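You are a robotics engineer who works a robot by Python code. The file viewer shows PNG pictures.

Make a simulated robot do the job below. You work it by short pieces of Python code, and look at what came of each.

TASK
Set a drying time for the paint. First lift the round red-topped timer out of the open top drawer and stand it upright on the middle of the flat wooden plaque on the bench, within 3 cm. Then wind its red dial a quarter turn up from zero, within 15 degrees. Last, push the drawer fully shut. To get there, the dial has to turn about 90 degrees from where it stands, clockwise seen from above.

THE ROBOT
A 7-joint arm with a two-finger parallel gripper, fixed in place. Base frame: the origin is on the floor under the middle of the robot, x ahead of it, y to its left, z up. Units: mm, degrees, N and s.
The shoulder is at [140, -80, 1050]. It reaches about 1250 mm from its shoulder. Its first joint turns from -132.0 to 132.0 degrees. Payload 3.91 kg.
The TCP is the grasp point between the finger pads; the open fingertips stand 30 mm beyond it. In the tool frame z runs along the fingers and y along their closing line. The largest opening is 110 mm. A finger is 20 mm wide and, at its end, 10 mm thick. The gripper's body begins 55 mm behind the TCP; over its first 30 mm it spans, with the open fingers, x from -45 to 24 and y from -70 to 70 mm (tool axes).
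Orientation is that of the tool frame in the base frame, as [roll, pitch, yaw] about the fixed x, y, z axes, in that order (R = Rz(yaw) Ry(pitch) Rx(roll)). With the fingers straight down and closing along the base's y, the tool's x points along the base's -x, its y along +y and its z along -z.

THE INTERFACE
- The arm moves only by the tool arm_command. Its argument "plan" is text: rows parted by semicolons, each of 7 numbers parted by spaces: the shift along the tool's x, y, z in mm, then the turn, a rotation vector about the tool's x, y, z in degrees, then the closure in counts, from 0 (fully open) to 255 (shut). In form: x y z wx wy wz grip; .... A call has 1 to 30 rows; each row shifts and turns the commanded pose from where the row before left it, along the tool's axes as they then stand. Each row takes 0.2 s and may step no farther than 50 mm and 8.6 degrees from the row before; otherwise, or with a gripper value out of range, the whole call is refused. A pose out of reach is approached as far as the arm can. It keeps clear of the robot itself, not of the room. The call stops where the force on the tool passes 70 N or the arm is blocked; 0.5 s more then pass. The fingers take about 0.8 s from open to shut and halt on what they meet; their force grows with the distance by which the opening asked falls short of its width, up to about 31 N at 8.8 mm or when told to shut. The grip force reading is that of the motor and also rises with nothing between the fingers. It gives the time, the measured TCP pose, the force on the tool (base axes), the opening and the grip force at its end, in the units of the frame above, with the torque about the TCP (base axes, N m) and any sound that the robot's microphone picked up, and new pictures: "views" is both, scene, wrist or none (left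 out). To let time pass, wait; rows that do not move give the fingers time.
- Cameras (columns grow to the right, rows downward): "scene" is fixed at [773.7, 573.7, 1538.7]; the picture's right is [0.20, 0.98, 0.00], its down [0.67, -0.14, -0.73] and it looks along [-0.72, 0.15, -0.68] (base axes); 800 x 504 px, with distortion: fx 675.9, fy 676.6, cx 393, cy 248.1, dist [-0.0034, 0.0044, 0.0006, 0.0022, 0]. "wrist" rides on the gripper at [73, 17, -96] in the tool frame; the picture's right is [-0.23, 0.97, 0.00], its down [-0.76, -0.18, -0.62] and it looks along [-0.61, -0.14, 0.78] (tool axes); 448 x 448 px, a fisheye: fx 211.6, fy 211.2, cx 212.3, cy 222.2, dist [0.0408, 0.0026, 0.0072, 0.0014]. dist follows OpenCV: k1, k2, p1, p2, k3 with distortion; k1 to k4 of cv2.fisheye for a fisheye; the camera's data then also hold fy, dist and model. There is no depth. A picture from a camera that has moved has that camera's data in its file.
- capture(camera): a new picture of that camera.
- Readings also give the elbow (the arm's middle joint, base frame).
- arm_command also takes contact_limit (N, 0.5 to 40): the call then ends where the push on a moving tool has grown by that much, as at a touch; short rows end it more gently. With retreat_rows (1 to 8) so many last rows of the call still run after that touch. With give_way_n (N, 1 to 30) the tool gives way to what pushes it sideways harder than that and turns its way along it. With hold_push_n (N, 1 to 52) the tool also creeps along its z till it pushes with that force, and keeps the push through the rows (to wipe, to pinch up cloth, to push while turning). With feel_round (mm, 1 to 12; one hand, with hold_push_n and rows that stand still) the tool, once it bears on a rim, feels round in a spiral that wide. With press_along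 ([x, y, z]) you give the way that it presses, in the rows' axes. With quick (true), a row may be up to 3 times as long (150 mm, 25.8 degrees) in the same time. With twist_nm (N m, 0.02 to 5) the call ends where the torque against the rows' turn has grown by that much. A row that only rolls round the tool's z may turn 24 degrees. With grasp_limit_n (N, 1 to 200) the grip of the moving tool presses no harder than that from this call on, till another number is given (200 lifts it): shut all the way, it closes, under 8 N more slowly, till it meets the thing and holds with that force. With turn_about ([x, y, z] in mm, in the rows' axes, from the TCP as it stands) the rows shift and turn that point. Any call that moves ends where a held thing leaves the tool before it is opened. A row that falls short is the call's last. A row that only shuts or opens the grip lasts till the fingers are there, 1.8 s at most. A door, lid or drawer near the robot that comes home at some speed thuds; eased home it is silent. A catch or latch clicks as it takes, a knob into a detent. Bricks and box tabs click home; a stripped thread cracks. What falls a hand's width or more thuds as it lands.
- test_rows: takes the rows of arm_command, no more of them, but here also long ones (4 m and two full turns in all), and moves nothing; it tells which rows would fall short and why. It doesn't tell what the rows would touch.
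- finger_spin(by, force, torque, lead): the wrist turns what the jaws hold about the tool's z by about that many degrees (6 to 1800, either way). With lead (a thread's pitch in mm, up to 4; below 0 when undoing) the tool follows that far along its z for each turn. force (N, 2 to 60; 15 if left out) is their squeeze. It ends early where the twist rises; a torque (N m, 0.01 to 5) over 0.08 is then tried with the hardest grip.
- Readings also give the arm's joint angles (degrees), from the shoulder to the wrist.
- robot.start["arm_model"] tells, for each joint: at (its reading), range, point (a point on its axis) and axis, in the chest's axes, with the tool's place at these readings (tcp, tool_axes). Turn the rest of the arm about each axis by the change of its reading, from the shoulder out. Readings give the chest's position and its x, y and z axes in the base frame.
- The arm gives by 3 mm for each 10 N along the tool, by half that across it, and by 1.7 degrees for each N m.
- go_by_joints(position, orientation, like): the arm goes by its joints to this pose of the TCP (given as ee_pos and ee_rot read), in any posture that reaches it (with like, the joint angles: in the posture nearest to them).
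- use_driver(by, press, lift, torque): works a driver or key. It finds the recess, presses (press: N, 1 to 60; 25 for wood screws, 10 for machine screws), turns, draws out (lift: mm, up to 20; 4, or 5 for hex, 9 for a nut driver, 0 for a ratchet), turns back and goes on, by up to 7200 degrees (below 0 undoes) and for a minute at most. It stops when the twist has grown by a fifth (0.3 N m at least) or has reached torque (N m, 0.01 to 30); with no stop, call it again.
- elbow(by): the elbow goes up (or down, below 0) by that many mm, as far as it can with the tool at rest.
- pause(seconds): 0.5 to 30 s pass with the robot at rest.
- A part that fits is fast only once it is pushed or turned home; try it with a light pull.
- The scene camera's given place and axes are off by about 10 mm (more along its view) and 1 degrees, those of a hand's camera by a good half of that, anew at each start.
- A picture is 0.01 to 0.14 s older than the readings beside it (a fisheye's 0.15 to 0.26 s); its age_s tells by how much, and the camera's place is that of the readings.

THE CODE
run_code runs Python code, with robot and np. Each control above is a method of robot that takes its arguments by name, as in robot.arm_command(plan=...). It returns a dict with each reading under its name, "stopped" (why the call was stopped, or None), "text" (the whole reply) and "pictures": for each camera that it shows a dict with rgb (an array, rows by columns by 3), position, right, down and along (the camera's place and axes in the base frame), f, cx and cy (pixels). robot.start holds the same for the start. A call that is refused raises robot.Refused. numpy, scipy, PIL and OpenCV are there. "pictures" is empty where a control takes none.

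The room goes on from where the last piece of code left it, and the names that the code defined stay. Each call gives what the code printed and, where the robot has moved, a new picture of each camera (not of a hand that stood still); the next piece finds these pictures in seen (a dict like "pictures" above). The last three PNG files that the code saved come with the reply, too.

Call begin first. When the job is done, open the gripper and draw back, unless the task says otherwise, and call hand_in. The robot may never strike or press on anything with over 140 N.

Request:
begin()

```text
The code runs in /workdir/runs/start0.
clock: 0.0
ee_pos: [322.5, 464.8, 1184.0]
ee_rot: [179.9, 0.0, -179.9]
force: [-0.5, -0.2, 0.7]
wrist_torque: [0.0, -0.02, 0.02]
opening: 110.0
grip_force: 0.1
joint angles: [-70.8, 7.1, 0.8, 110.5, -0.1, 62.4, 71.6]
elbow: [176.5, 23.1, 1580.6]
chest position: [139.9, 0.3, 1050.2]
chest axes: [[1.0, 0.0, 0.0], [0.0, 1.0, 0.0], [0.0, 0.0, 1.0]]
at 0 s; pictures: scene, wrist
```

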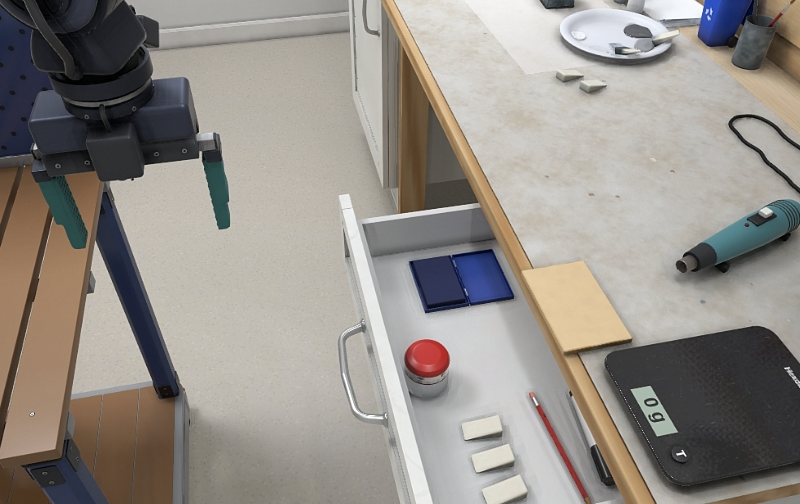

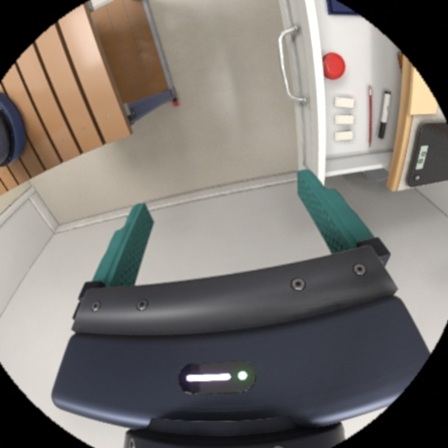

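```python
import json, cv2
from PIL import Image
s=robot.start
for k,v in s.items():
    if k!='pictures': print(k, v)
for c,p in s['pictures'].items():
    print(c,{k:v for k,v in p.items() if k!='rgb'})
Image.fromarray(s['pictures']['scene']['rgb']).resize((1600,1008),Image.LANCZOS).save('a.png')
Image.fromarray(s['pictures']['wrist']['rgb']).resize((1344,1344),Image.LANCZOS).save('b.png')
```

```text
stopped None
text clock: 0.0
ee_pos: [322.5, 464.8, 1184.0]
ee_rot: [179.9, 0.0, -179.9]
force: [-0.5, -0.2, 0.7]
wrist_torque: [0.0, -0.02, 0.02]
opening: 110.0
grip_force: 0.1
joint angles: [-70.8, 7.1, 0.8, 110.5, -0.1, 62.4, 71.6]
elbow: [176.5, 23.1, 1580.6]
chest position: [139.9, 0.3, 1050.2]
chest axes: [[1.0, 0.0, 0.0], [0.0, 1.0, 0.0], [0.0, 0.0, 1.0]]
clock 0.0
ee_pos [322.5, 464.8, 1184.0]
ee_rot [179.9, 0.0, -179.9]
force [-0.5, -0.2, 0.7]
wrist_torque [0.0, -0.02, 0.02]
opening 110.0
grip_force 0.1
joint angles [-70.8, 7.1, 0.8, 110.5, -0.1, 62.4, 71.6]
elbow [176.5, 23.1, 1580.6]
chest position [139.9, 0.3, 1050.2]
chest axes [[1.0, 0.0, 0.0], [0.0, 1.0, 0.0], [0.0, 0.0, 1.0]]
arm_model {'at': [-70.77, 7.11, 0.81, 110.5, -0.12, 62.38, 71.62], 'range': [[-129.0, 129.0], [-84.0, 118.0], [-147.0, 147.0], [2.0, 147.0], [-164.0, 164.0], [-115.0, 115.0], [-172.0, 172.0]], 'point': [[0.0, -80.0, -169.8], [0.0, -80.0, 0.2], [6.6, -61.0, 161.2], [36.0, 25.2, 531.3], [87.2, 179.1, 496.7], [182.0, 464.5, 339.4], [182.0, 464.5, 269.4]], 'axis': [[0.0, 0.0, -1.0], [-0.9442, 0.3293, 0.0], [0.0408, 0.1169, 0.9923], [-0.9487, 0.316, 0.0017], [0.2793, 0.8409, -0.4635], [-0.949, 0.3151, -0.0001], [0.0001, 0.0, -1.0]], 'slides': [False, False, False, False, False, False, False], 'tcp': [182.0, 464.5, 134.4], 'tool_axes': [[-1.0, -0.0001, -0.0001], [-0.0001, 1.0, 0.0], [0.0001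, 0.0, -1.0]]}
scene {'position': array([ 773.7,  573.7, 1538.7]), 'right': array([0.1991, 0.98  , 0.    ]), 'down': array([ 0.669 , -0.136 , -0.7307]), 'along': array([-0.7161,  0.1455, -0.6827]), 'f': 675.9, 'cx': 393.0, 'cy': 248.1, 'fy': 676.6, 'dist': array([-0.0034,  0.0044,  0.0006,  0.0022,  0.    ]), 'model': 'radial', 'age_s': 0.088}
wrist {'position': array([ 249.5,  481.6, 1278.9]), 'right': array([2.289e-01, 9.735e-01, 7.000e-04]), 'down': array([ 0.761 , -0.1794,  0.6234]), 'along': array([ 0.607 , -0.1422, -0.7818]), 'f': 211.6, 'cx': 212.3, 'cy': 222.2, 'fy': 211.2, 'dist': array([0.0408, 0.0026, 0.0072, 0.0014]), 'model': 'fisheye', 'age_s': 0.214}
at 0 s; pictures: a.png, b.png
```

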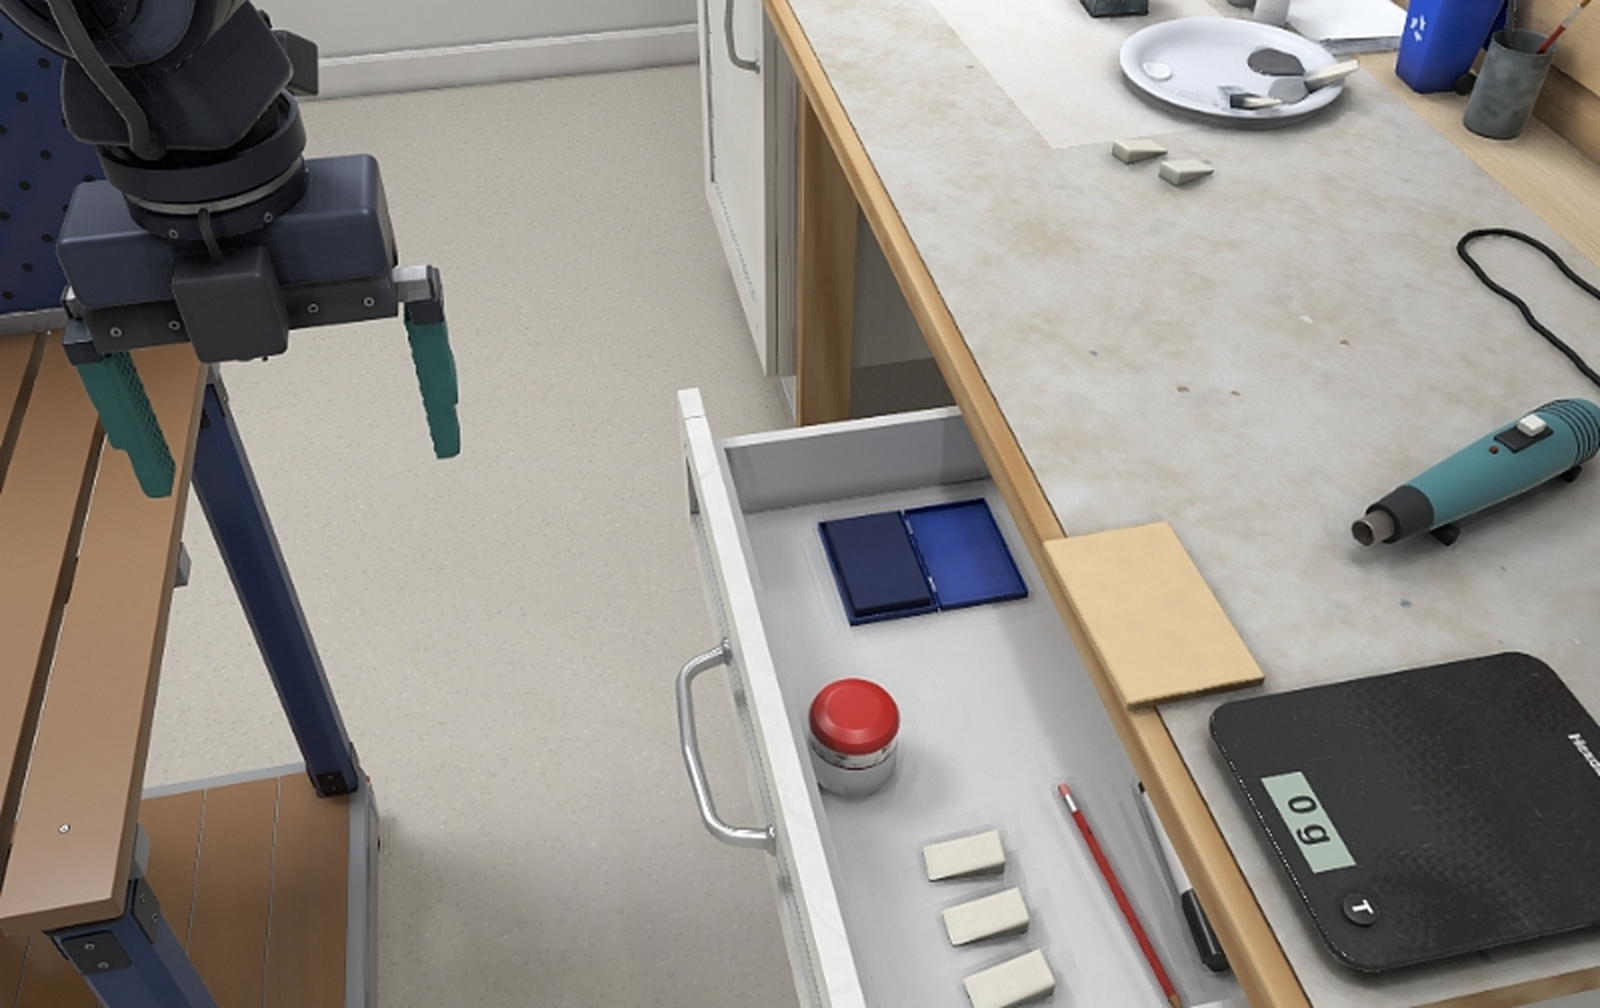

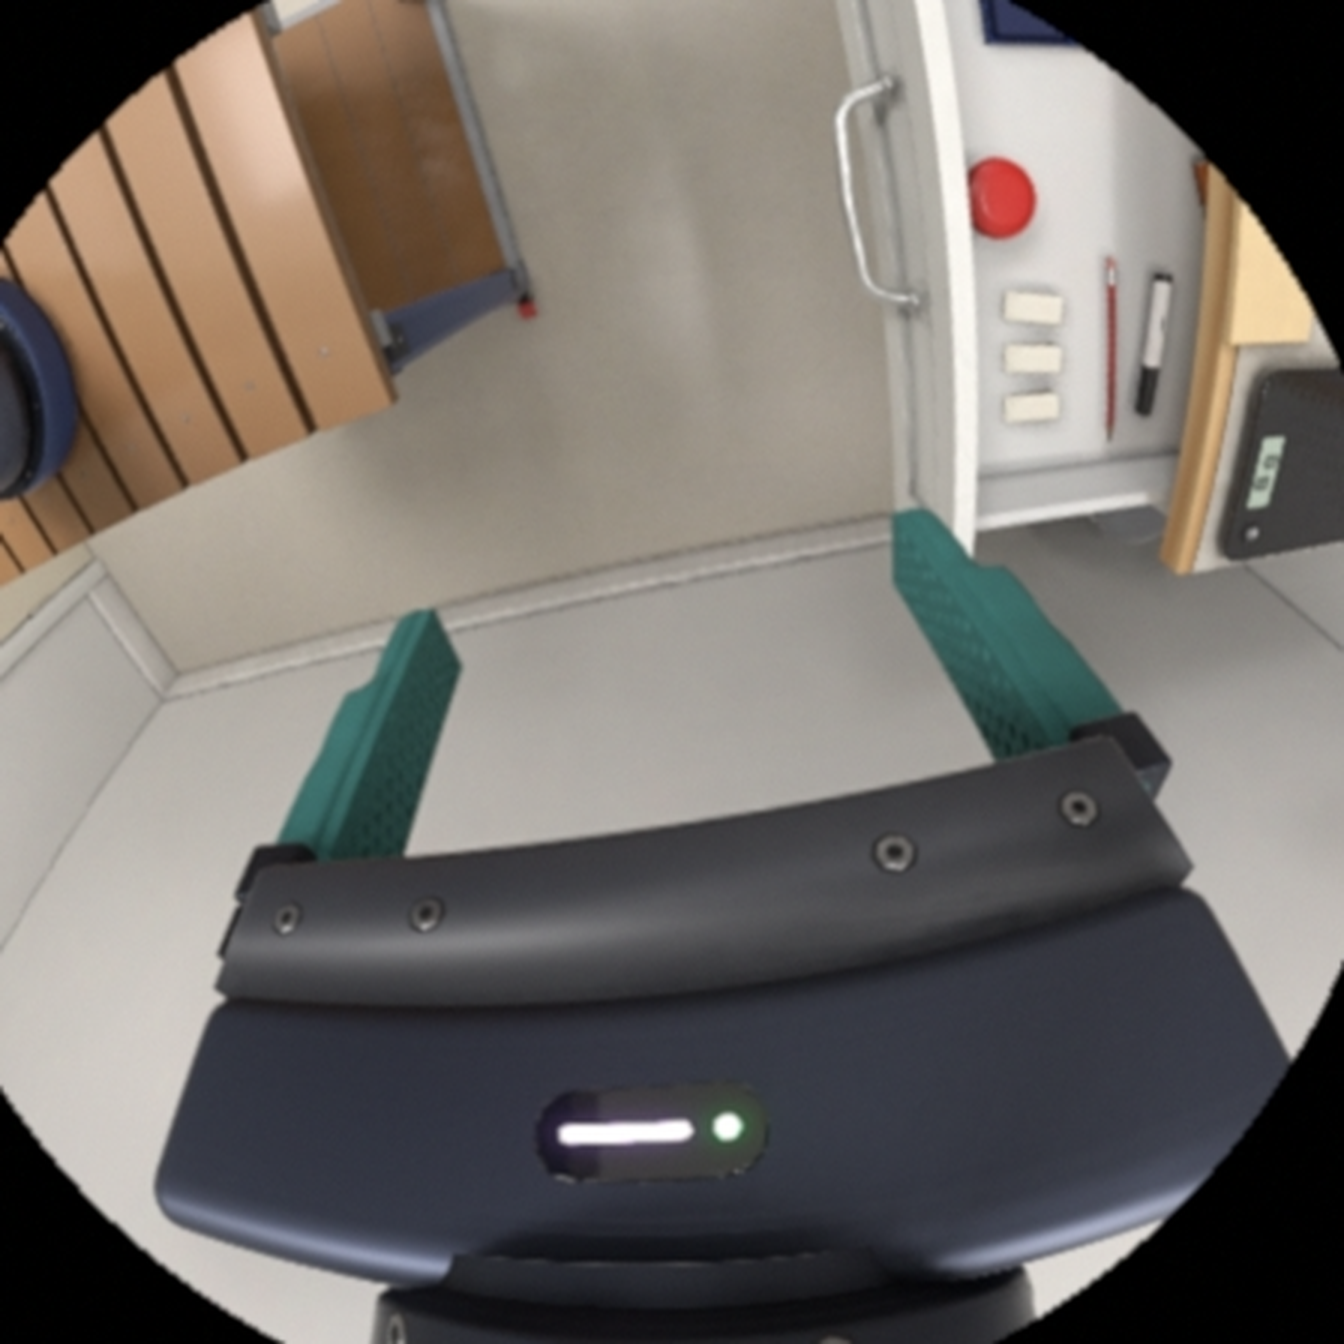

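```python
from scipy.spatial.transform import Rotation as Rot
def Rc(p): return np.array([p['right'],p['down'],p['along']]).T
def Km(p): return np.array([[p['f'],0,p['cx']],[0,p['fy'],p['cy']],[0,0,1.]])
def ray(p,u,v):
    pt=np.array([[[u,v]]],float)
    if p['model']=='fisheye': n=cv2.fisheye.undistortPoints(pt,Km(p),np.array(p['dist'],float))[0,0]
    else: n=cv2.undistortPoints(pt,Km(p),np.array(p['dist'],float))[0,0]
    d=Rc(p)@np.array([n[0],n[1],1.]); return np.array(p['position'],float),d/np.linalg.norm(d)
def proj(p,X):
    X=np.atleast_2d(np.array(X,float)); c=(X-p['position'])@Rc(p)
    if p['model']=='fisheye':
        r=np.hypot(c[:,0],c[:,1]); th=np.arctan2(r,c[:,2]); k=p['dist']
        td=th*(1+k[0]*th**2+k[1]*th**4+k[2]*th**6+k[3]*th**8)
        return np.c_[p['f']*td*c[:,0]/r+p['cx'],p['fy']*td*c[:,1]/r+p['cy']]
    return cv2.projectPoints(c,np.zeros(3),np.zeros(3),Km(p),np.array(p['dist'],float))[0][:,0]
def tri(*rs):
    A=np.zeros((3,3));b=np.zeros(3)
    for o,d in rs:
        M=np.eye(3)-np.outer(d,d);A+=M;b+=M@o
    X=np.linalg.solve(A,b)
    return X.round(1),[round(float(np.linalg.norm(np.cross(X-o,d))),1) for o,d in rs]
def onz(p,u,v,z):
    o,d=ray(p,u,v); return (o+d*(z-o[2])/d[2]).round(1)
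S0=s['pictures']['scene'];W0=s['pictures']['wrist']
def T(a,b): return tri(ray(S0,(a[0]-.5)/2,(a[1]-.5)/2),ray(W0,(b[0]-1)/3,(b[1]-1)/3))
print('timer top',T((855,711),(1002,197)))
print('plaque near right',T((1264,678),(1309,340)))
print('plaque near left',T((1129,703),(1232,342)))
print('handle a',T((727,652),(890,85)))
print('handle b',T((770,837),(915,300)))
print('pencil end',T((1063,788),(1111,260)))
print('eraser1',T((963,851),(1033,307)))
print('eraser2',T((985,912),(1033,358)))
print('T button',T((1360,909),(1252,533)))
print('ink corner',T((851,624),(987,42)))
```

```text
timer top (array([255.9, 723.4, 849.7]), [0.1, 0.1])
plaque near right (array([342.2, 940. , 931.7]), [1.4, 1.4])
plaque near left (array([343.3, 857.9, 931.8]), [0.7, 0.7])
handle a (array([179.9, 655.5, 838.7]), [2.9, 2.9])
handle b (array([324.7, 656.9, 834. ]), [2.7, 2.7])
pencil end (array([306.6, 851.3, 800.1]), [0.6, 0.6])
eraser1 (array([341.5, 772.7, 804.9]), [0.6, 0.6])
eraser2 (array([383.4, 773.8, 803.6]), [0.5, 0.5])
T button (array([491.3, 915.3, 940.6]), [1.1, 1.1])
ink corner (array([144.5, 749.1, 804.3]), [0.0, 0.0])
at 0 s; pictures: none, as the robot has not moved
```

```python
def Z(a,z): return onz(S0,(a[0]-.5)/2,(a[1]-.5)/2,z)
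for n,a in dict(a=(1045,542),b=(1167,522),c=(1264,678),d=(1129,703)).items(): print('plaque',n,Z(a,932))
for z in (880,890,900):
    print(z,'front top', Z((679,391),z),Z((698,389),z),Z((832,1005),z),Z((865,1005),z))
    print(z,' wrist', onz(W0,915/3,10/3,z),onz(W0,943/3,10/3,z),onz(W0,955/3,500/3,z),onz(W0,975/3,500/3,z))
print('bench edge',Z((765,0),925),Z((1250,1005),925))
def crop(p,box,sc,fn):
    im=Image.fromarray(p['rgb']).crop(box); im.resize((im.width*sc,im.height*sc),Image.BICUBIC).save(fn)
crop(S0,(380,320,480,420),10,'a.png')
```

```text
plaque a [211.1 855.2 932. ]
plaque b [209.4 938.2 932. ]
plaque c [341.1 941.2 932. ]
plaque d [342.8 858.5 932. ]
880 front top [-52. 656. 880.] [-51.5 670.9 880. ] [458.3 661.2 880. ] [461.6 677.6 880. ]
880  wrist [142.5 664.7 880. ] [142.8 681.9 880. ] [462.  667.5 880. ] [464.5 683.9 880. ]
890 front top [-39.5 654.7 890. ] [-39.  669.4 890. ] [463.1 659.9 890. ] [466.3 676.1 890. ]
890  wrist [145.2 660.1 890. ] [145.5 676.8 890. ] [456.7 662.9 890. ] [459.1 678.9 890. ]
900 front top [-27.  653.5 900. ] [-26.5 667.9 900. ] [467.9 658.5 900. ] [471.1 674.5 900. ]
900  wrist [147.9 655.5 900. ] [148.1 671.8 900. ] [451.3 658.2 900. ] [453.7 673.8 900. ]
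bench edge [-656.4  839.8  925. ] [518.9 849.2 925. ]
at 0 s; pictures: a.png
```

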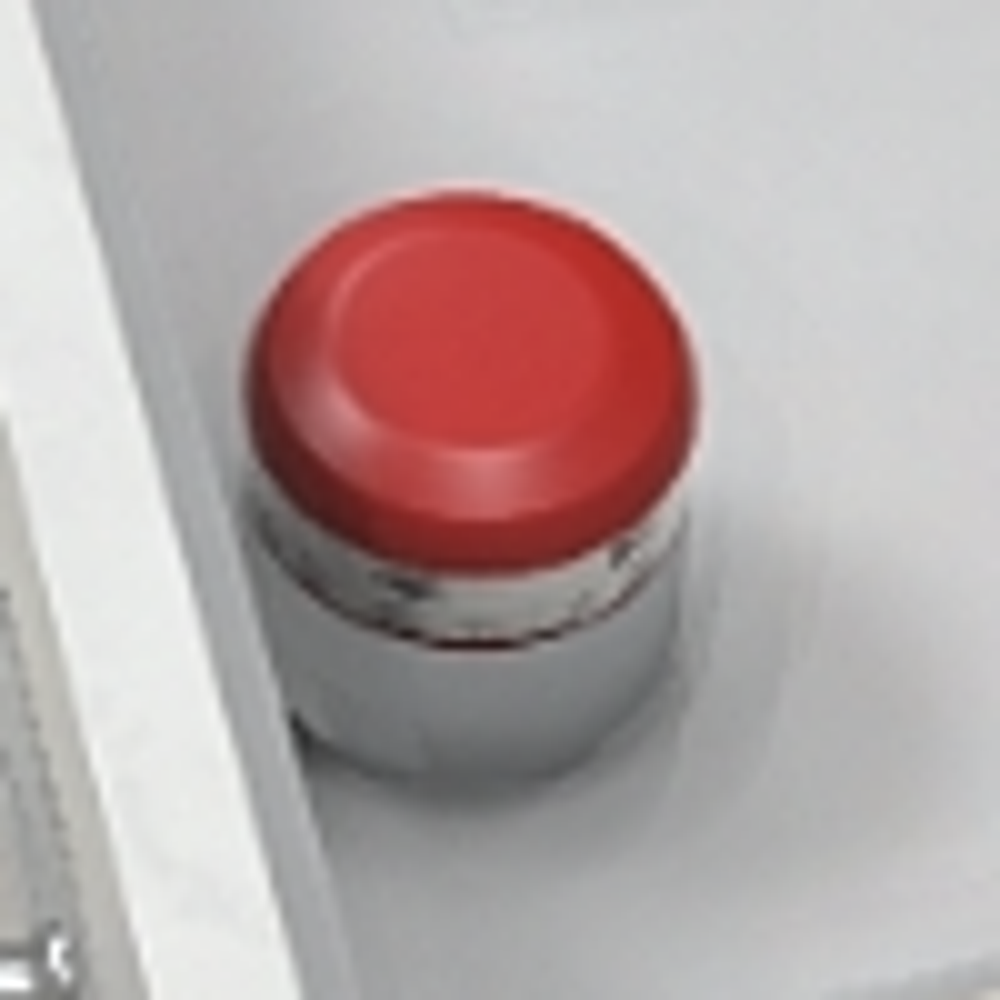

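```python
last=dict(s)
def Rof(r): return Rot.from_euler('xyz',r['ee_rot'],degrees=True).as_matrix()
def Rdown(az):
    # fingers down, tool x at azimuth az (deg, base)
    a=np.radians(az); x=np.array([np.cos(a),np.sin(a),0]); z=np.array([0,0,-1.]); return np.array([x,np.cross(z,x),z]).T
cmdP=np.array(s['ee_pos'],float); cmdR=Rof(s); grip=0
def rows_to(P0,R0,P,R,g,step=40,astep=7,n=None):
    rv=Rot.from_matrix(R0.T@R).as_rotvec()
    if n is None: n=int(max(1,np.ceil(np.linalg.norm(P-P0)/step),np.ceil(np.degrees(np.linalg.norm(rv))/astep)))
    rows=[];Rk=R0
    for i in range(n):
        d=Rk.T@(P-P0)/n
        rows.append(list(d)+list(np.degrees(rv)/n)+[g]); Rk=Rk@Rot.from_rotvec(rv/n).as_matrix()
    return rows
def fmt(rows): return '; '.join(' '.join('%.3f'%v for v in r[:6])+' %d'%r[6] for r in rows)
def show(r):
    print({k:r.get(k) for k in ('clock','ee_pos','ee_rot','force','wrist_torque','opening','grip_force','joint angles','stopped')})
    extra=[l for l in r['text'].split('\n') if l.split(':')[0] not in ('clock','ee_pos','ee_rot','force','wrist_torque','opening','grip_force','joint angles','elbow','chest position','chest axes')]
    if extra: print('  ',extra)
def goto(P=None,R=None,g=None,step=40,astep=7,n=None,still=0,test=False,**kw):
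    global cmdP,cmdR,grip,last
    P=cmdP.copy() if P is None else np.array(P,float); R=cmdR if R is None else R; g=grip if g is None else g
    rows=rows_to(cmdP,cmdR,P,R,g,step,astep,n)+[[0]*6+[g]]*still
    if test:
        print(robot.test_rows(plan=fmt(rows))['text']); return
    r=robot.arm_command(plan=fmt(rows),**kw); last=r; grip=g
    if r['stopped']: cmdP=np.array(r['ee_pos'],float); cmdR=Rof(r)
    else: cmdP=P;cmdR=R
    show(r); return r
goto([256,700,1060],Rdown(-90),test=True)
r=goto([256,700,1060],Rdown(-90))
```

```text
every row is in reach
{'clock': 3.2, 'ee_pos': [256.0, 700.0, 1059.7], 'ee_rot': [-179.9, -0.5, -90.2], 'force': [-0.1, -0.3, -0.4], 'wrist_torque': [0.02, 0.01, -0.01], 'opening': 110.0, 'grip_force': 0.1, 'joint angles': [-69.9, 34.5, 17.2, 86.5, -11.3, 61.1, 0.1], 'stopped': None}
   ["joints allow a turn about the tool's z of: [220.0, -200.0]"]
at 3 s; pictures: scene, wrist
```

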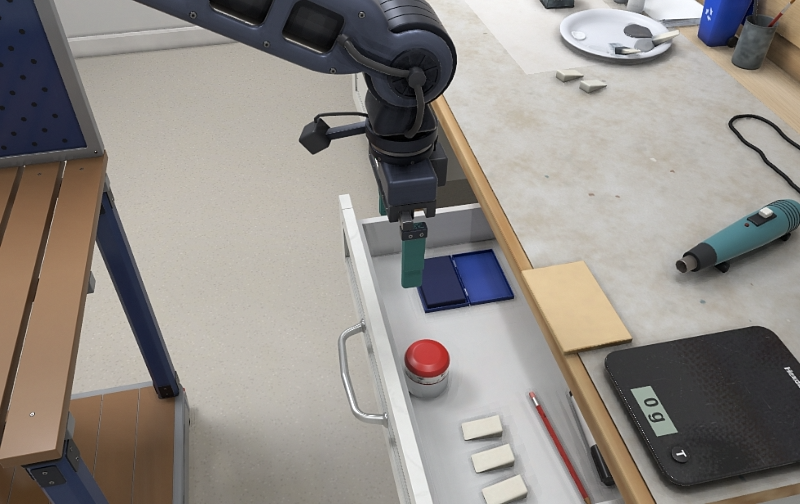

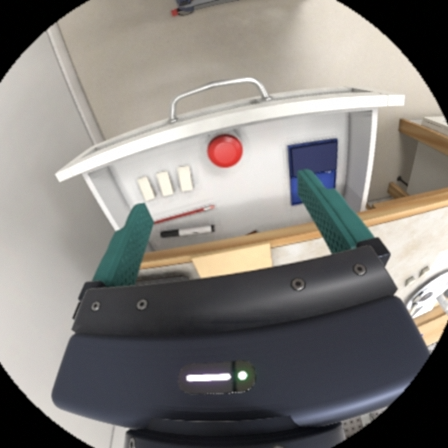

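```python
S1=seen['scene'];W1=seen['wrist']
print({k:v for k,v in W1.items() if k!='rgb'})
crop(W1,(140,60,320,300),6,'a.png')
r=goto([256,723,950],still=2)
W2=robot.capture(camera='wrist')['pictures']['wrist']
crop(W2,(130,60,330,260),6,'b.png')
```

```text
{'position': array([ 237.8,  629.2, 1155.4]), 'right': array([-0.9732,  0.2297, -0.0054]), 'down': array([0.1774, 0.7661, 0.6176]), 'along': array([ 0.146 ,  0.6002, -0.7865]), 'f': 211.6, 'cx': 212.3, 'cy': 222.2, 'fy': 211.2, 'dist': array([0.0408, 0.0026, 0.0072, 0.0014]), 'model': 'fisheye', 'age_s': 0.209}
{'clock': 4.6, 'ee_pos': [255.2, 722.0, 949.4], 'ee_rot': [-179.9, -0.4, -90.3], 'force': [-0.1, 0.6, -0.2], 'wrist_torque': [-0.01, 0.0, 0.05], 'opening': 110.0, 'grip_force': 0.0, 'joint angles': [-71.3, 42.3, 16.0, 86.6, -13.6, 53.4, 1.8], 'stopped': None}
   ['mean force: [0.02, 0.77, -0.41]', "joints allow a turn about the tool's z of: [220.0, -200.0]"]
at 5 s; pictures: scene, wrist, a.png, b.png
```

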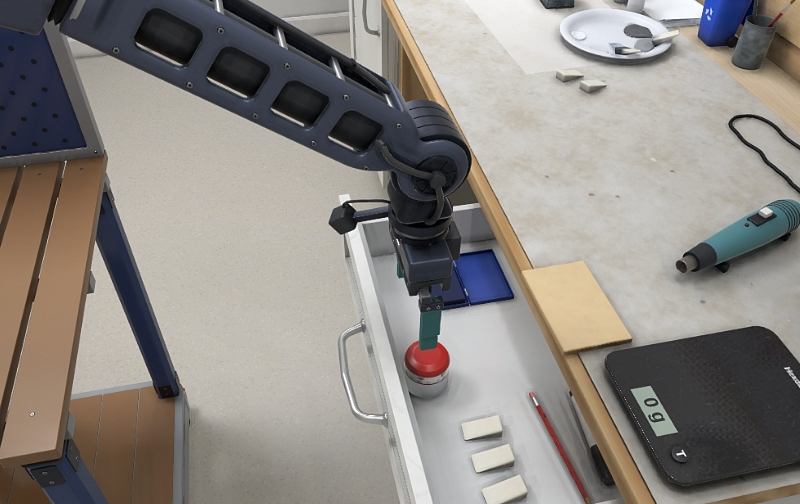

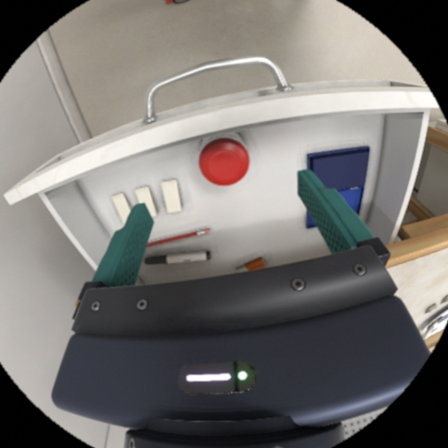

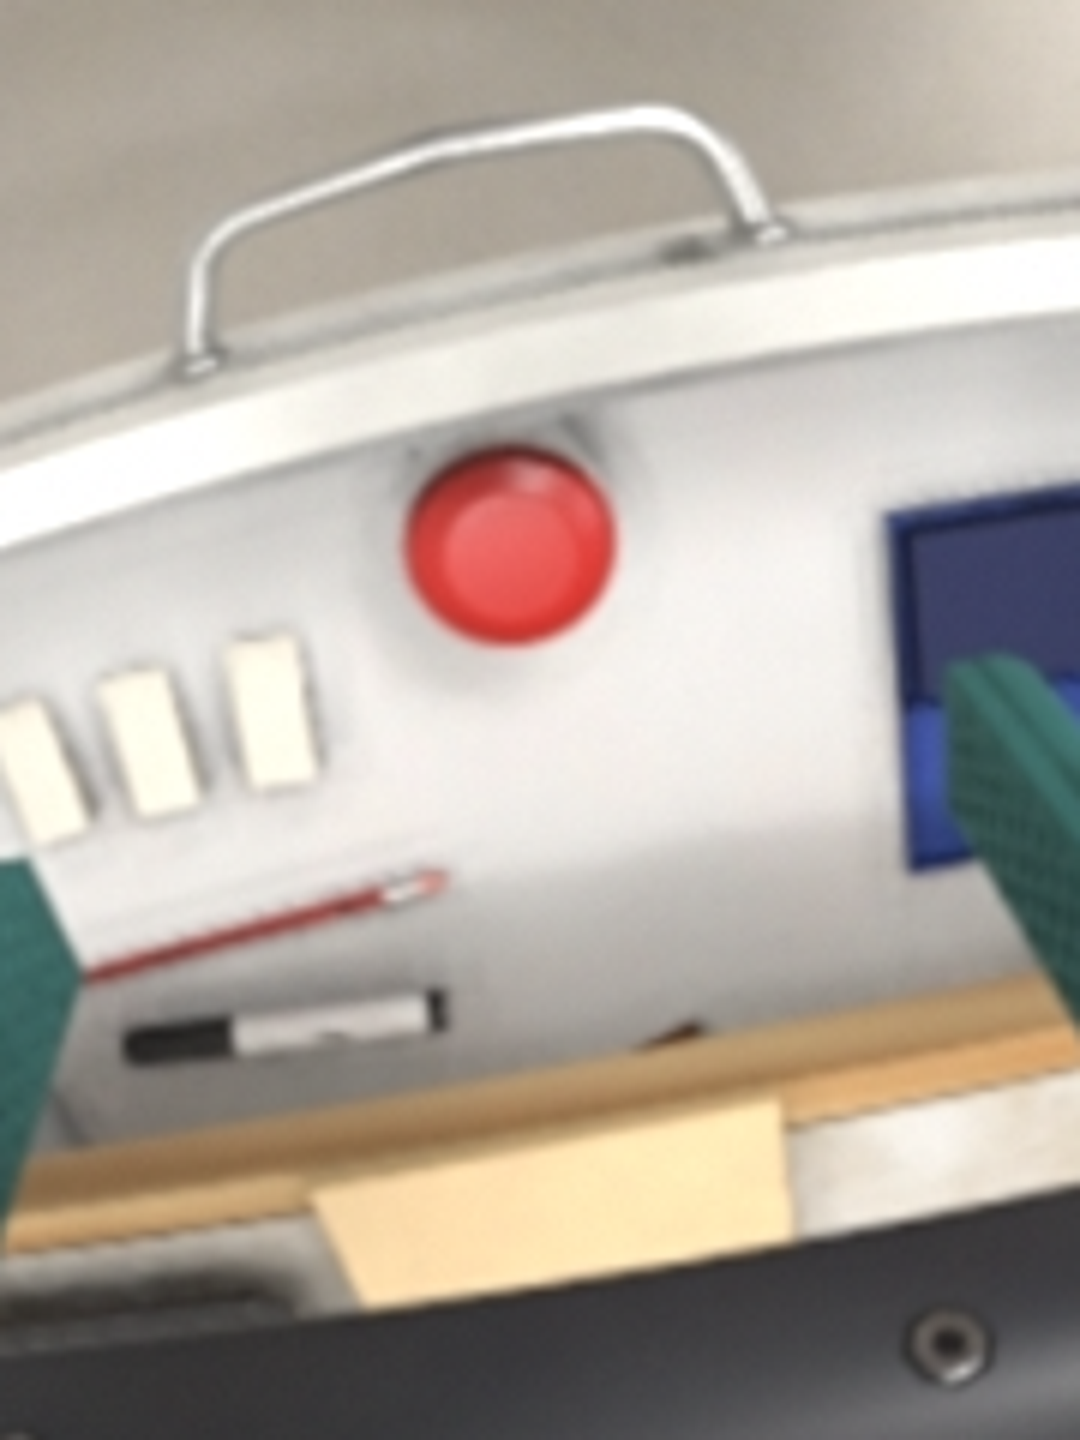

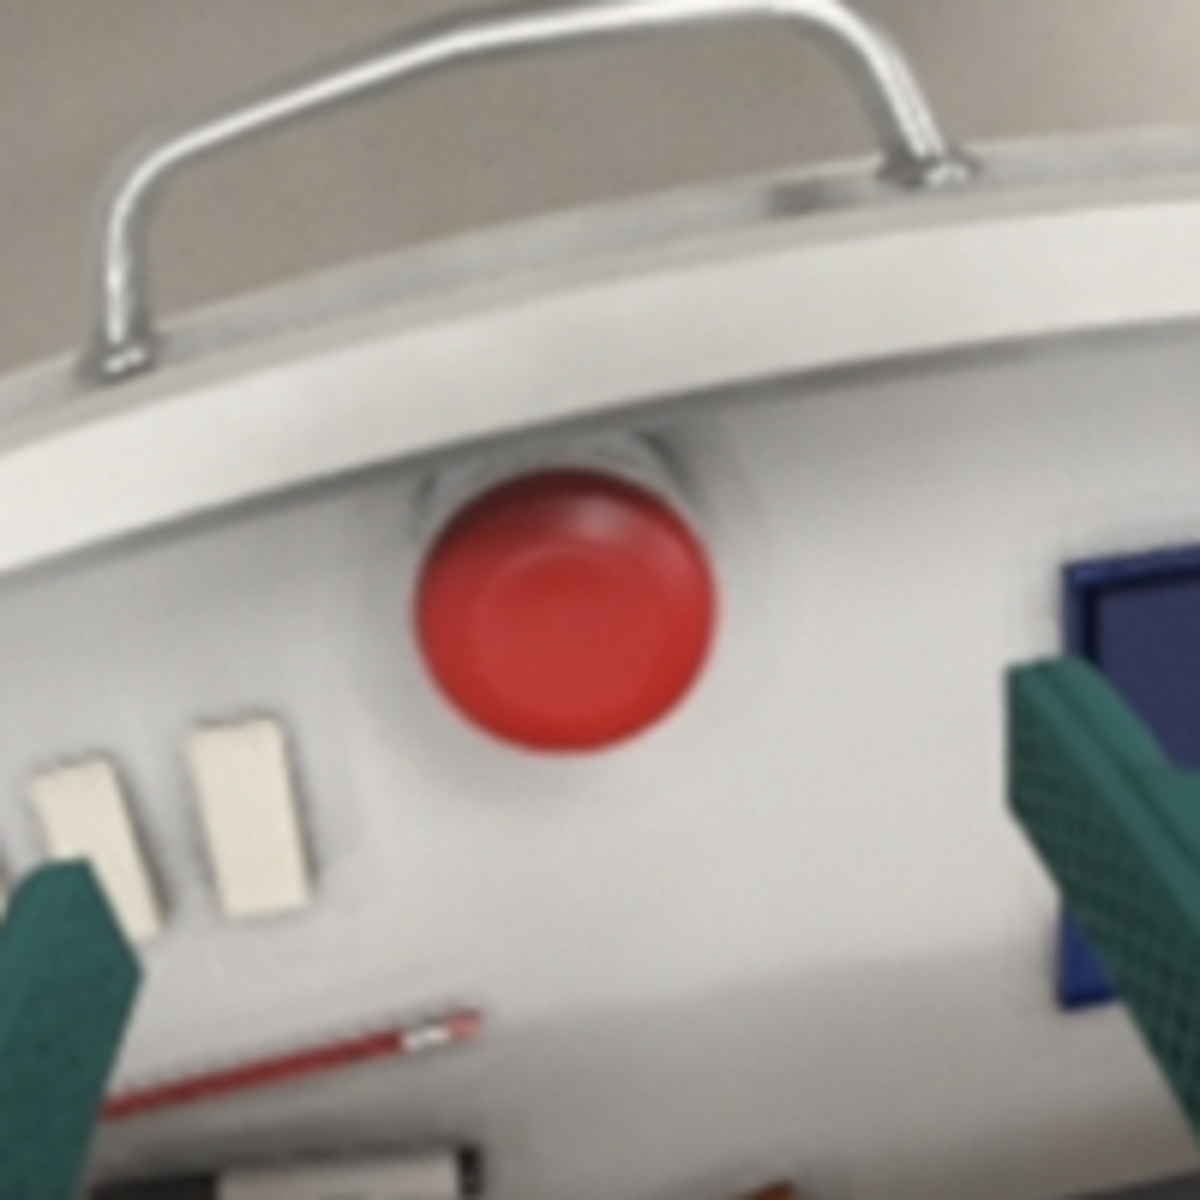

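```python
r2=last
P2=np.array(r2['ee_pos']);R2=Rof(r2)
tips=[P2+R2@np.array(t) for t in [(10,55,30),(-10,55,30),(10,-55,30),(-10,-55,30),(10,65,30),(10,-65,30)]]
print(proj(W2,tips).round(1))
im=cv2.resize(W2['rgb'],None,fx=4,fy=4,interpolation=cv2.INTER_CUBIC)
for u,v in proj(W2,tips): cv2.circle(im,(int(u*4+1.5),int(v*4+1.5)),3,(255,255,0),-1)
Image.fromarray(im[200:1200]).save('a.png')
Image.fromarray(cv2.resize(W1['rgb'],None,fx=4,fy=4,interpolation=cv2.INTER_CUBIC)[200:1200]).save('b.png')
Image.fromarray(cv2.resize(W0['rgb'],None,fx=6,fy=6,interpolation=cv2.INTER_CUBIC)[0:1200,1500:]).save('c.png')
```

```text
[[290.  165.6]
 [290.9 191.2]
 [134.3 197.6]
 [145.2 218.9]
 [304.2 163.4]
 [122.8 200.5]]
at 5 s; pictures: a.png, b.png, c.png
```

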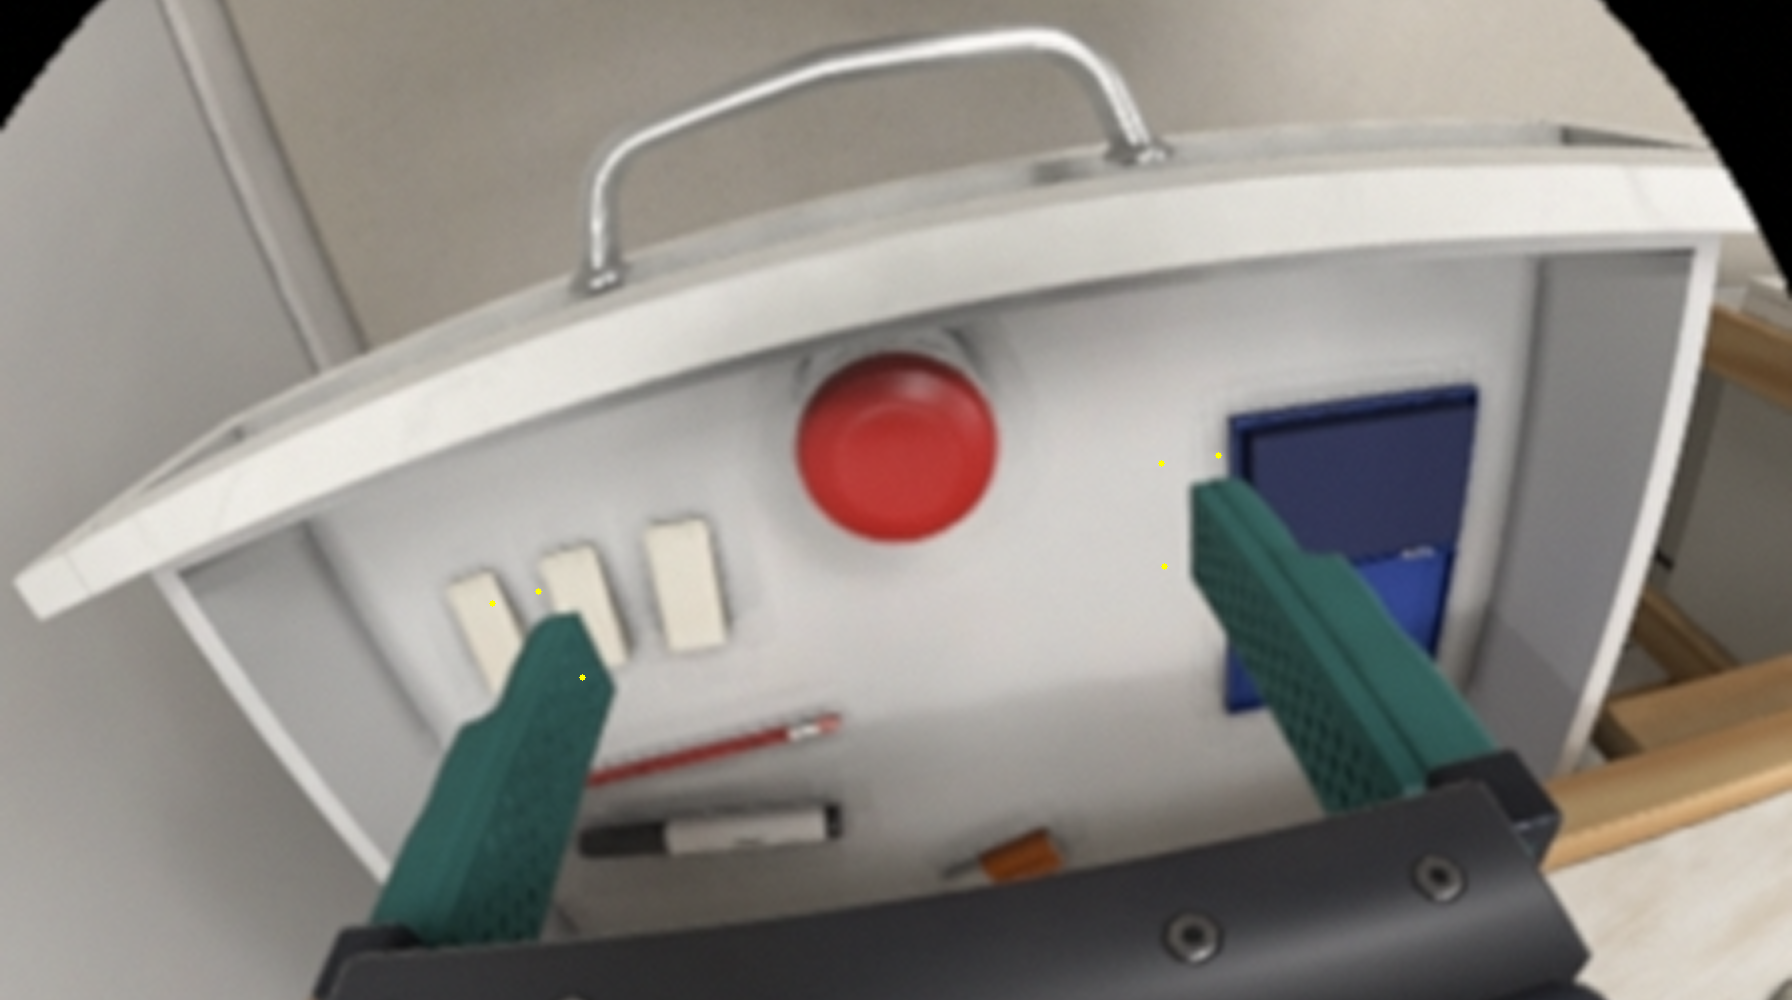

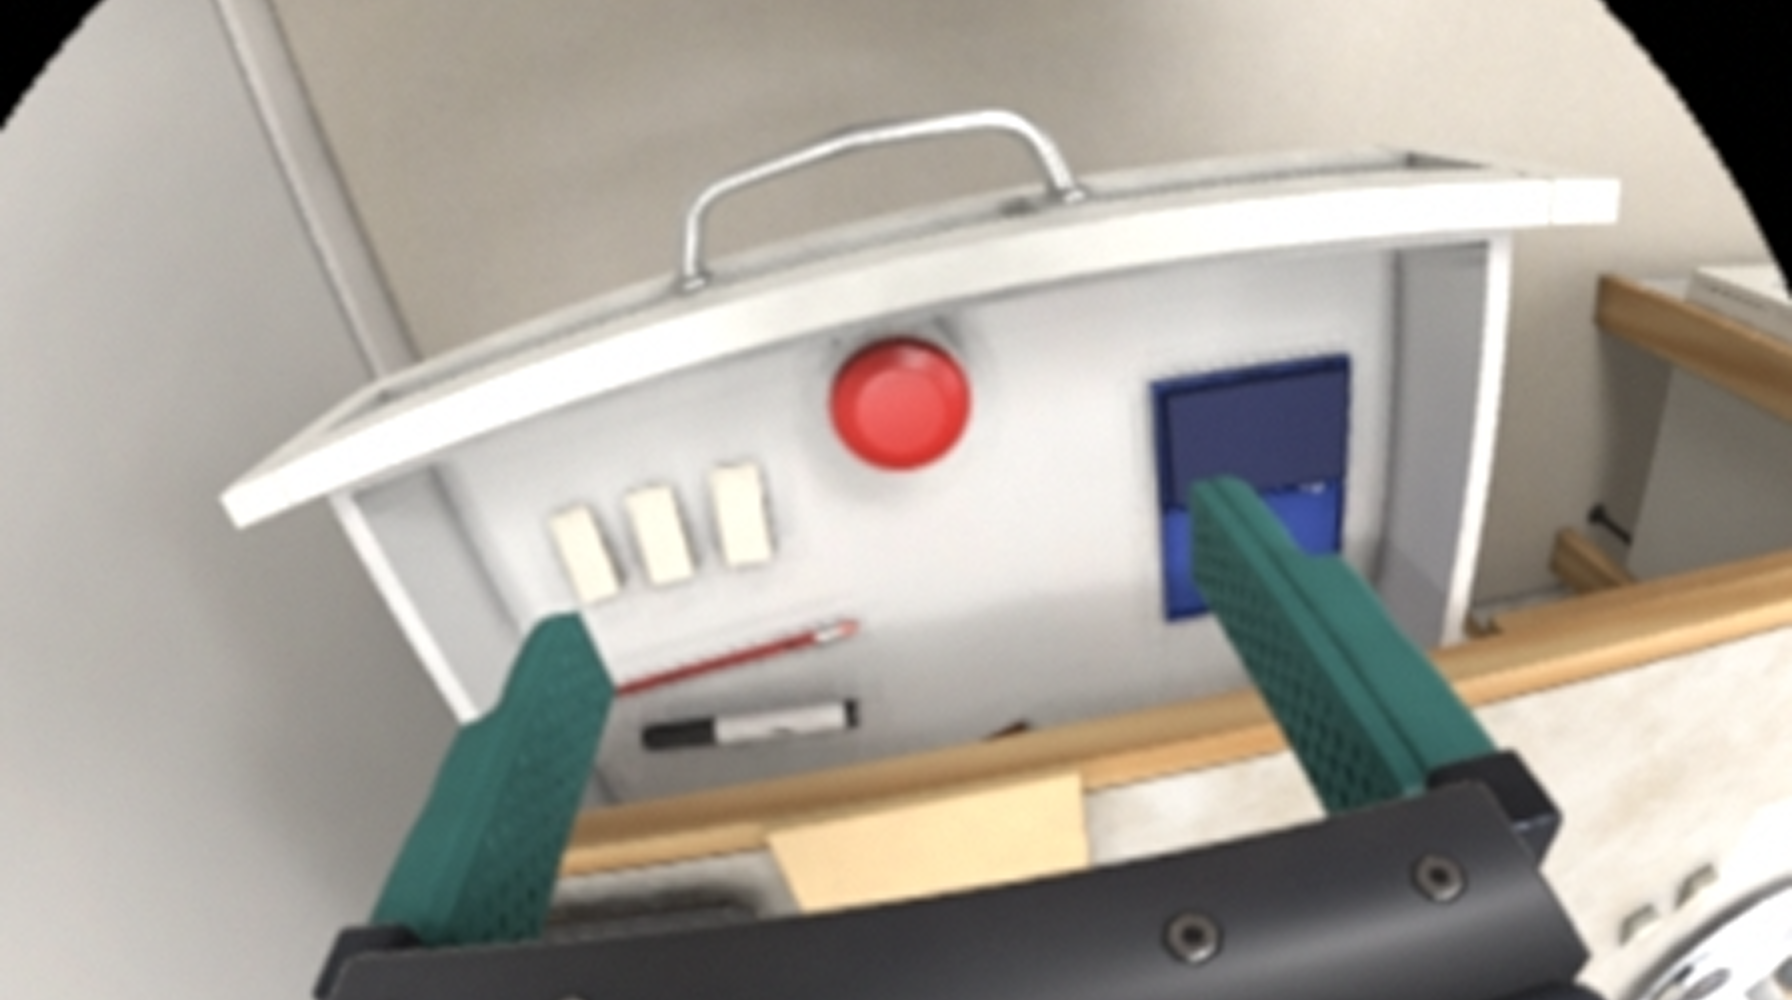

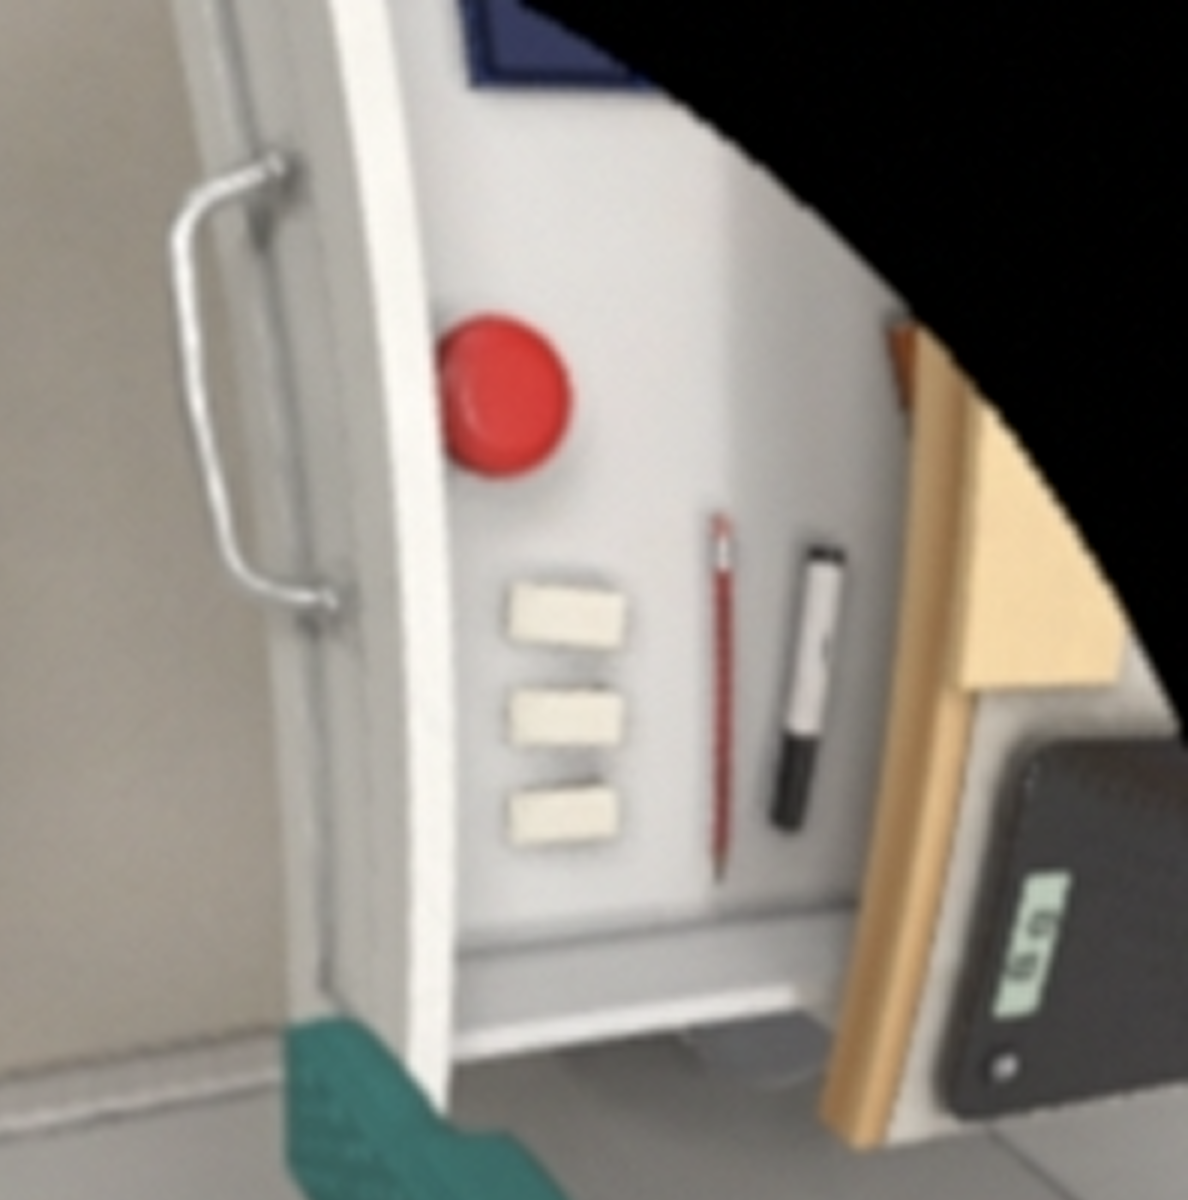

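```python
from scipy.optimize import least_squares
fS=lambda a:((a[0]-.5)/2,(a[1]-.5)/2)
f0=lambda a:((a[0]+1500-2.5)/6,(a[1]-2.5)/6)
f4=lambda a:((a[0]-1.5)/4,(a[1]+200-1.5)/4)
F={
'pencil':[(1062,786),(720,513),(858,626),(840,721)],
'er1':[(963,851),(567,615),(741,515),(686,585)],
'er2':[(985,912),(567,717),(660,535),None],
'er3':[(1008,975),(563,815),(585,553),None],
'ink1':[(851,624),(473,86),(1152,382),(1231,417)],
'ink2':[(819,522),None,(1349,356),(1476,387)],
'ink3':[(1028,595),None,(1167,620),(1229,711)],
'pd':[(1129,703),(963,688),(768,838),None],
'pa':[(1045,542),None,(1080,773),None],
'pc':[(1264,678),(1117,682),None,None],
'fo-':[(679,391),None,(1619,179),None],
'fi-':[(698,389),None,(1617,221),None],
'fo+':[None,None,(219,497),(14,583)],
'fi+':[None,None,(239,529),(43,621)],
'ha':[(727,652),(280,170),(1070,193),(1140,152)],
'hb':[(770,837),(330,605),(692,283),(602,278)],
'mk':[(1188,895),(803,735),(716,729),(666,838)],
'T':[(1360,909),(1005,1066),None,None],
'top':[(853.5,707),(508,397),(902,410),(898,460)],
}
cams=[S0,W0,W1,W2];fs=[fS,f0,f4,f4]
obs=[(k,i,fs[i](v)) for k,l in F.items() for i,v in enumerate(l) if v]
names=list(F)
X0=np.array([tri(*[ray(cams[i],*uv) for kk,i,uv in obs if kk==k])[0] for k in names])
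def corr(p,c):
    q=dict(p);R=Rc(p);q['position']=np.array(p['position'])+R@c[:3];Rn=R@Rot.from_rotvec(np.radians(c[3:6])).as_matrix()
    q['right'],q['down'],q['along']=Rn.T;return q
tipuv=np.array([f4(a) for a in [(1192,487),(1192,578),(578,614),(614,690)]])
def res(x):
    cs,cw=x[:6],x[6:12];X=x[12:].reshape(-1,3)
    cc=[corr(cams[0],cs)]+[corr(c,cw) for c in cams[1:]]
    o=[(proj(cc[i],X[names.index(k)])[0]-uv)/0.6 for k,i,uv in obs]
    o.append(((proj(cc[3],tips[:4])-tipuv)/1.0).ravel())
    o+= [cs[:3]/8,cs[3:]/0.8,cw[:3]/4,cw[3:]/0.6]
    return np.concatenate(o)
sol=least_squares(res,np.r_[np.zeros(12),X0.ravel()],loss='soft_l1')
cs,cw=sol.x[:6],sol.x[6:12];print(cs.round(2),cw.round(2),np.std(sol.fun))
for k,X in zip(names,sol.x[12:].reshape(-1,3)): print(k,X.round(1))
print(sol.fun[-20:-12].round(1))
```

```text
[  3.29   5.27 -14.18  -0.55   0.77   0.6 ] [-4.65 -0.9  -1.82  0.76 -0.57  0.46] 0.8536210751849146
pencil [304.6 876.4 758.6]
er1 [343.9 791.  767.3]
er2 [388.3 791.6 767. ]
er3 [432.  791.1 768.2]
ink1 [128.5 772.2 755.5]
ink2 [ 21.  772.  760.5]
ink3 [129.3 915.5 756. ]
pd [347.9 880.1 904.7]
pa [208.3 879.7 901.4]
pc [348.2 966.  905.2]
fo- [-70.2 674.2 844.7]
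fi- [-73.7 691.5 841.5]
fo+ [541.4 670.7 864.4]
fi+ [541.2 687.6 863.6]
ha [163.6 669.4 789.9]
hb [323.9 668.5 795.3]
mk [405.  921.4 768.2]
T [504.5 936.9 916.5]
top [251.8 739.7 817.3]
[-0.5 -1.4  0.2  0.8 -1.  -0.8  0.6  1.2]
at 5 s; pictures: none, as the robot has not moved
```

```python
S2=seen['scene']
views=[]
def snap():
    w=robot.capture(camera='wrist')['pictures']['wrist']; sc=robot.capture(camera='scene')['pictures']['scene']
    views.append(dict(w=w,s=sc,P=np.array(last['ee_pos']),R=Rof(last))); return w,sc
goto([256,723,1060]);
goto([280,890,1060],still=3);W3,S3=snap()
goto([280,800,1060],Rdown(-180),still=3);W4,S4=snap()
def big(p,fn,box=(0,0,448,300),sc=4):
    x0,y0,x1,y1=box
    Image.fromarray(cv2.resize(p['rgb'][y0:y1,x0:x1],None,fx=sc,fy=sc,interpolation=cv2.INTER_CUBIC)).save(fn)
big(W3,'a.png');big(W4,'b.png')
```

```text
{'clock': 5.8, 'ee_pos': [256.1, 722.9, 1059.1], 'ee_rot': [-179.9, -0.4, -90.3], 'force': [-0.2, -0.4, 0.5], 'wrist_torque': [0.03, 0.01, 0.01], 'opening': 110.0, 'grip_force': 0.1, 'joint angles': [-70.4, 36.8, 17.6, 82.7, -12.0, 62.7, 0.5], 'stopped': None}
   ["joints allow a turn about the tool's z of: [220.0, -200.0]"]
{'clock': 7.6, 'ee_pos': [278.5, 890.6, 1058.1], 'ee_rot': [-179.9, -0.4, -90.2], 'force': [0.7, 0.3, 0.3], 'wrist_torque': [0.0, -0.01, -0.02], 'opening': 110.0, 'grip_force': 0.0, 'joint angles': [-76.2, 58.4, 16.3, 41.7, -14.2, 81.6, -2.6], 'stopped': None}
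   ['mean force: [0.14, 0.5, 0.68]', "joints allow a turn about the tool's z of: [190.0, -180.0]"]
{'clock': 10.9, 'ee_pos': [280.0, 800.5, 1059.4], 'ee_rot': [-180.0, -0.2, -179.9], 'force': [-0.4, -0.2, -0.3], 'wrist_torque': [-0.04, -0.03, 0.03], 'opening': 110.0, 'grip_force': 0.0, 'joint angles': [-81.2, 44.4, -0.4, 67.1, 0.5, 68.6, 80.5], 'stopped': None}
   ['mean force: [0.03, -0.06, 0.31]', "joints allow a turn about the tool's z of: [110.0, -280.0]"]
at 11 s; pictures: scene, wrist, a.png, b.png
```

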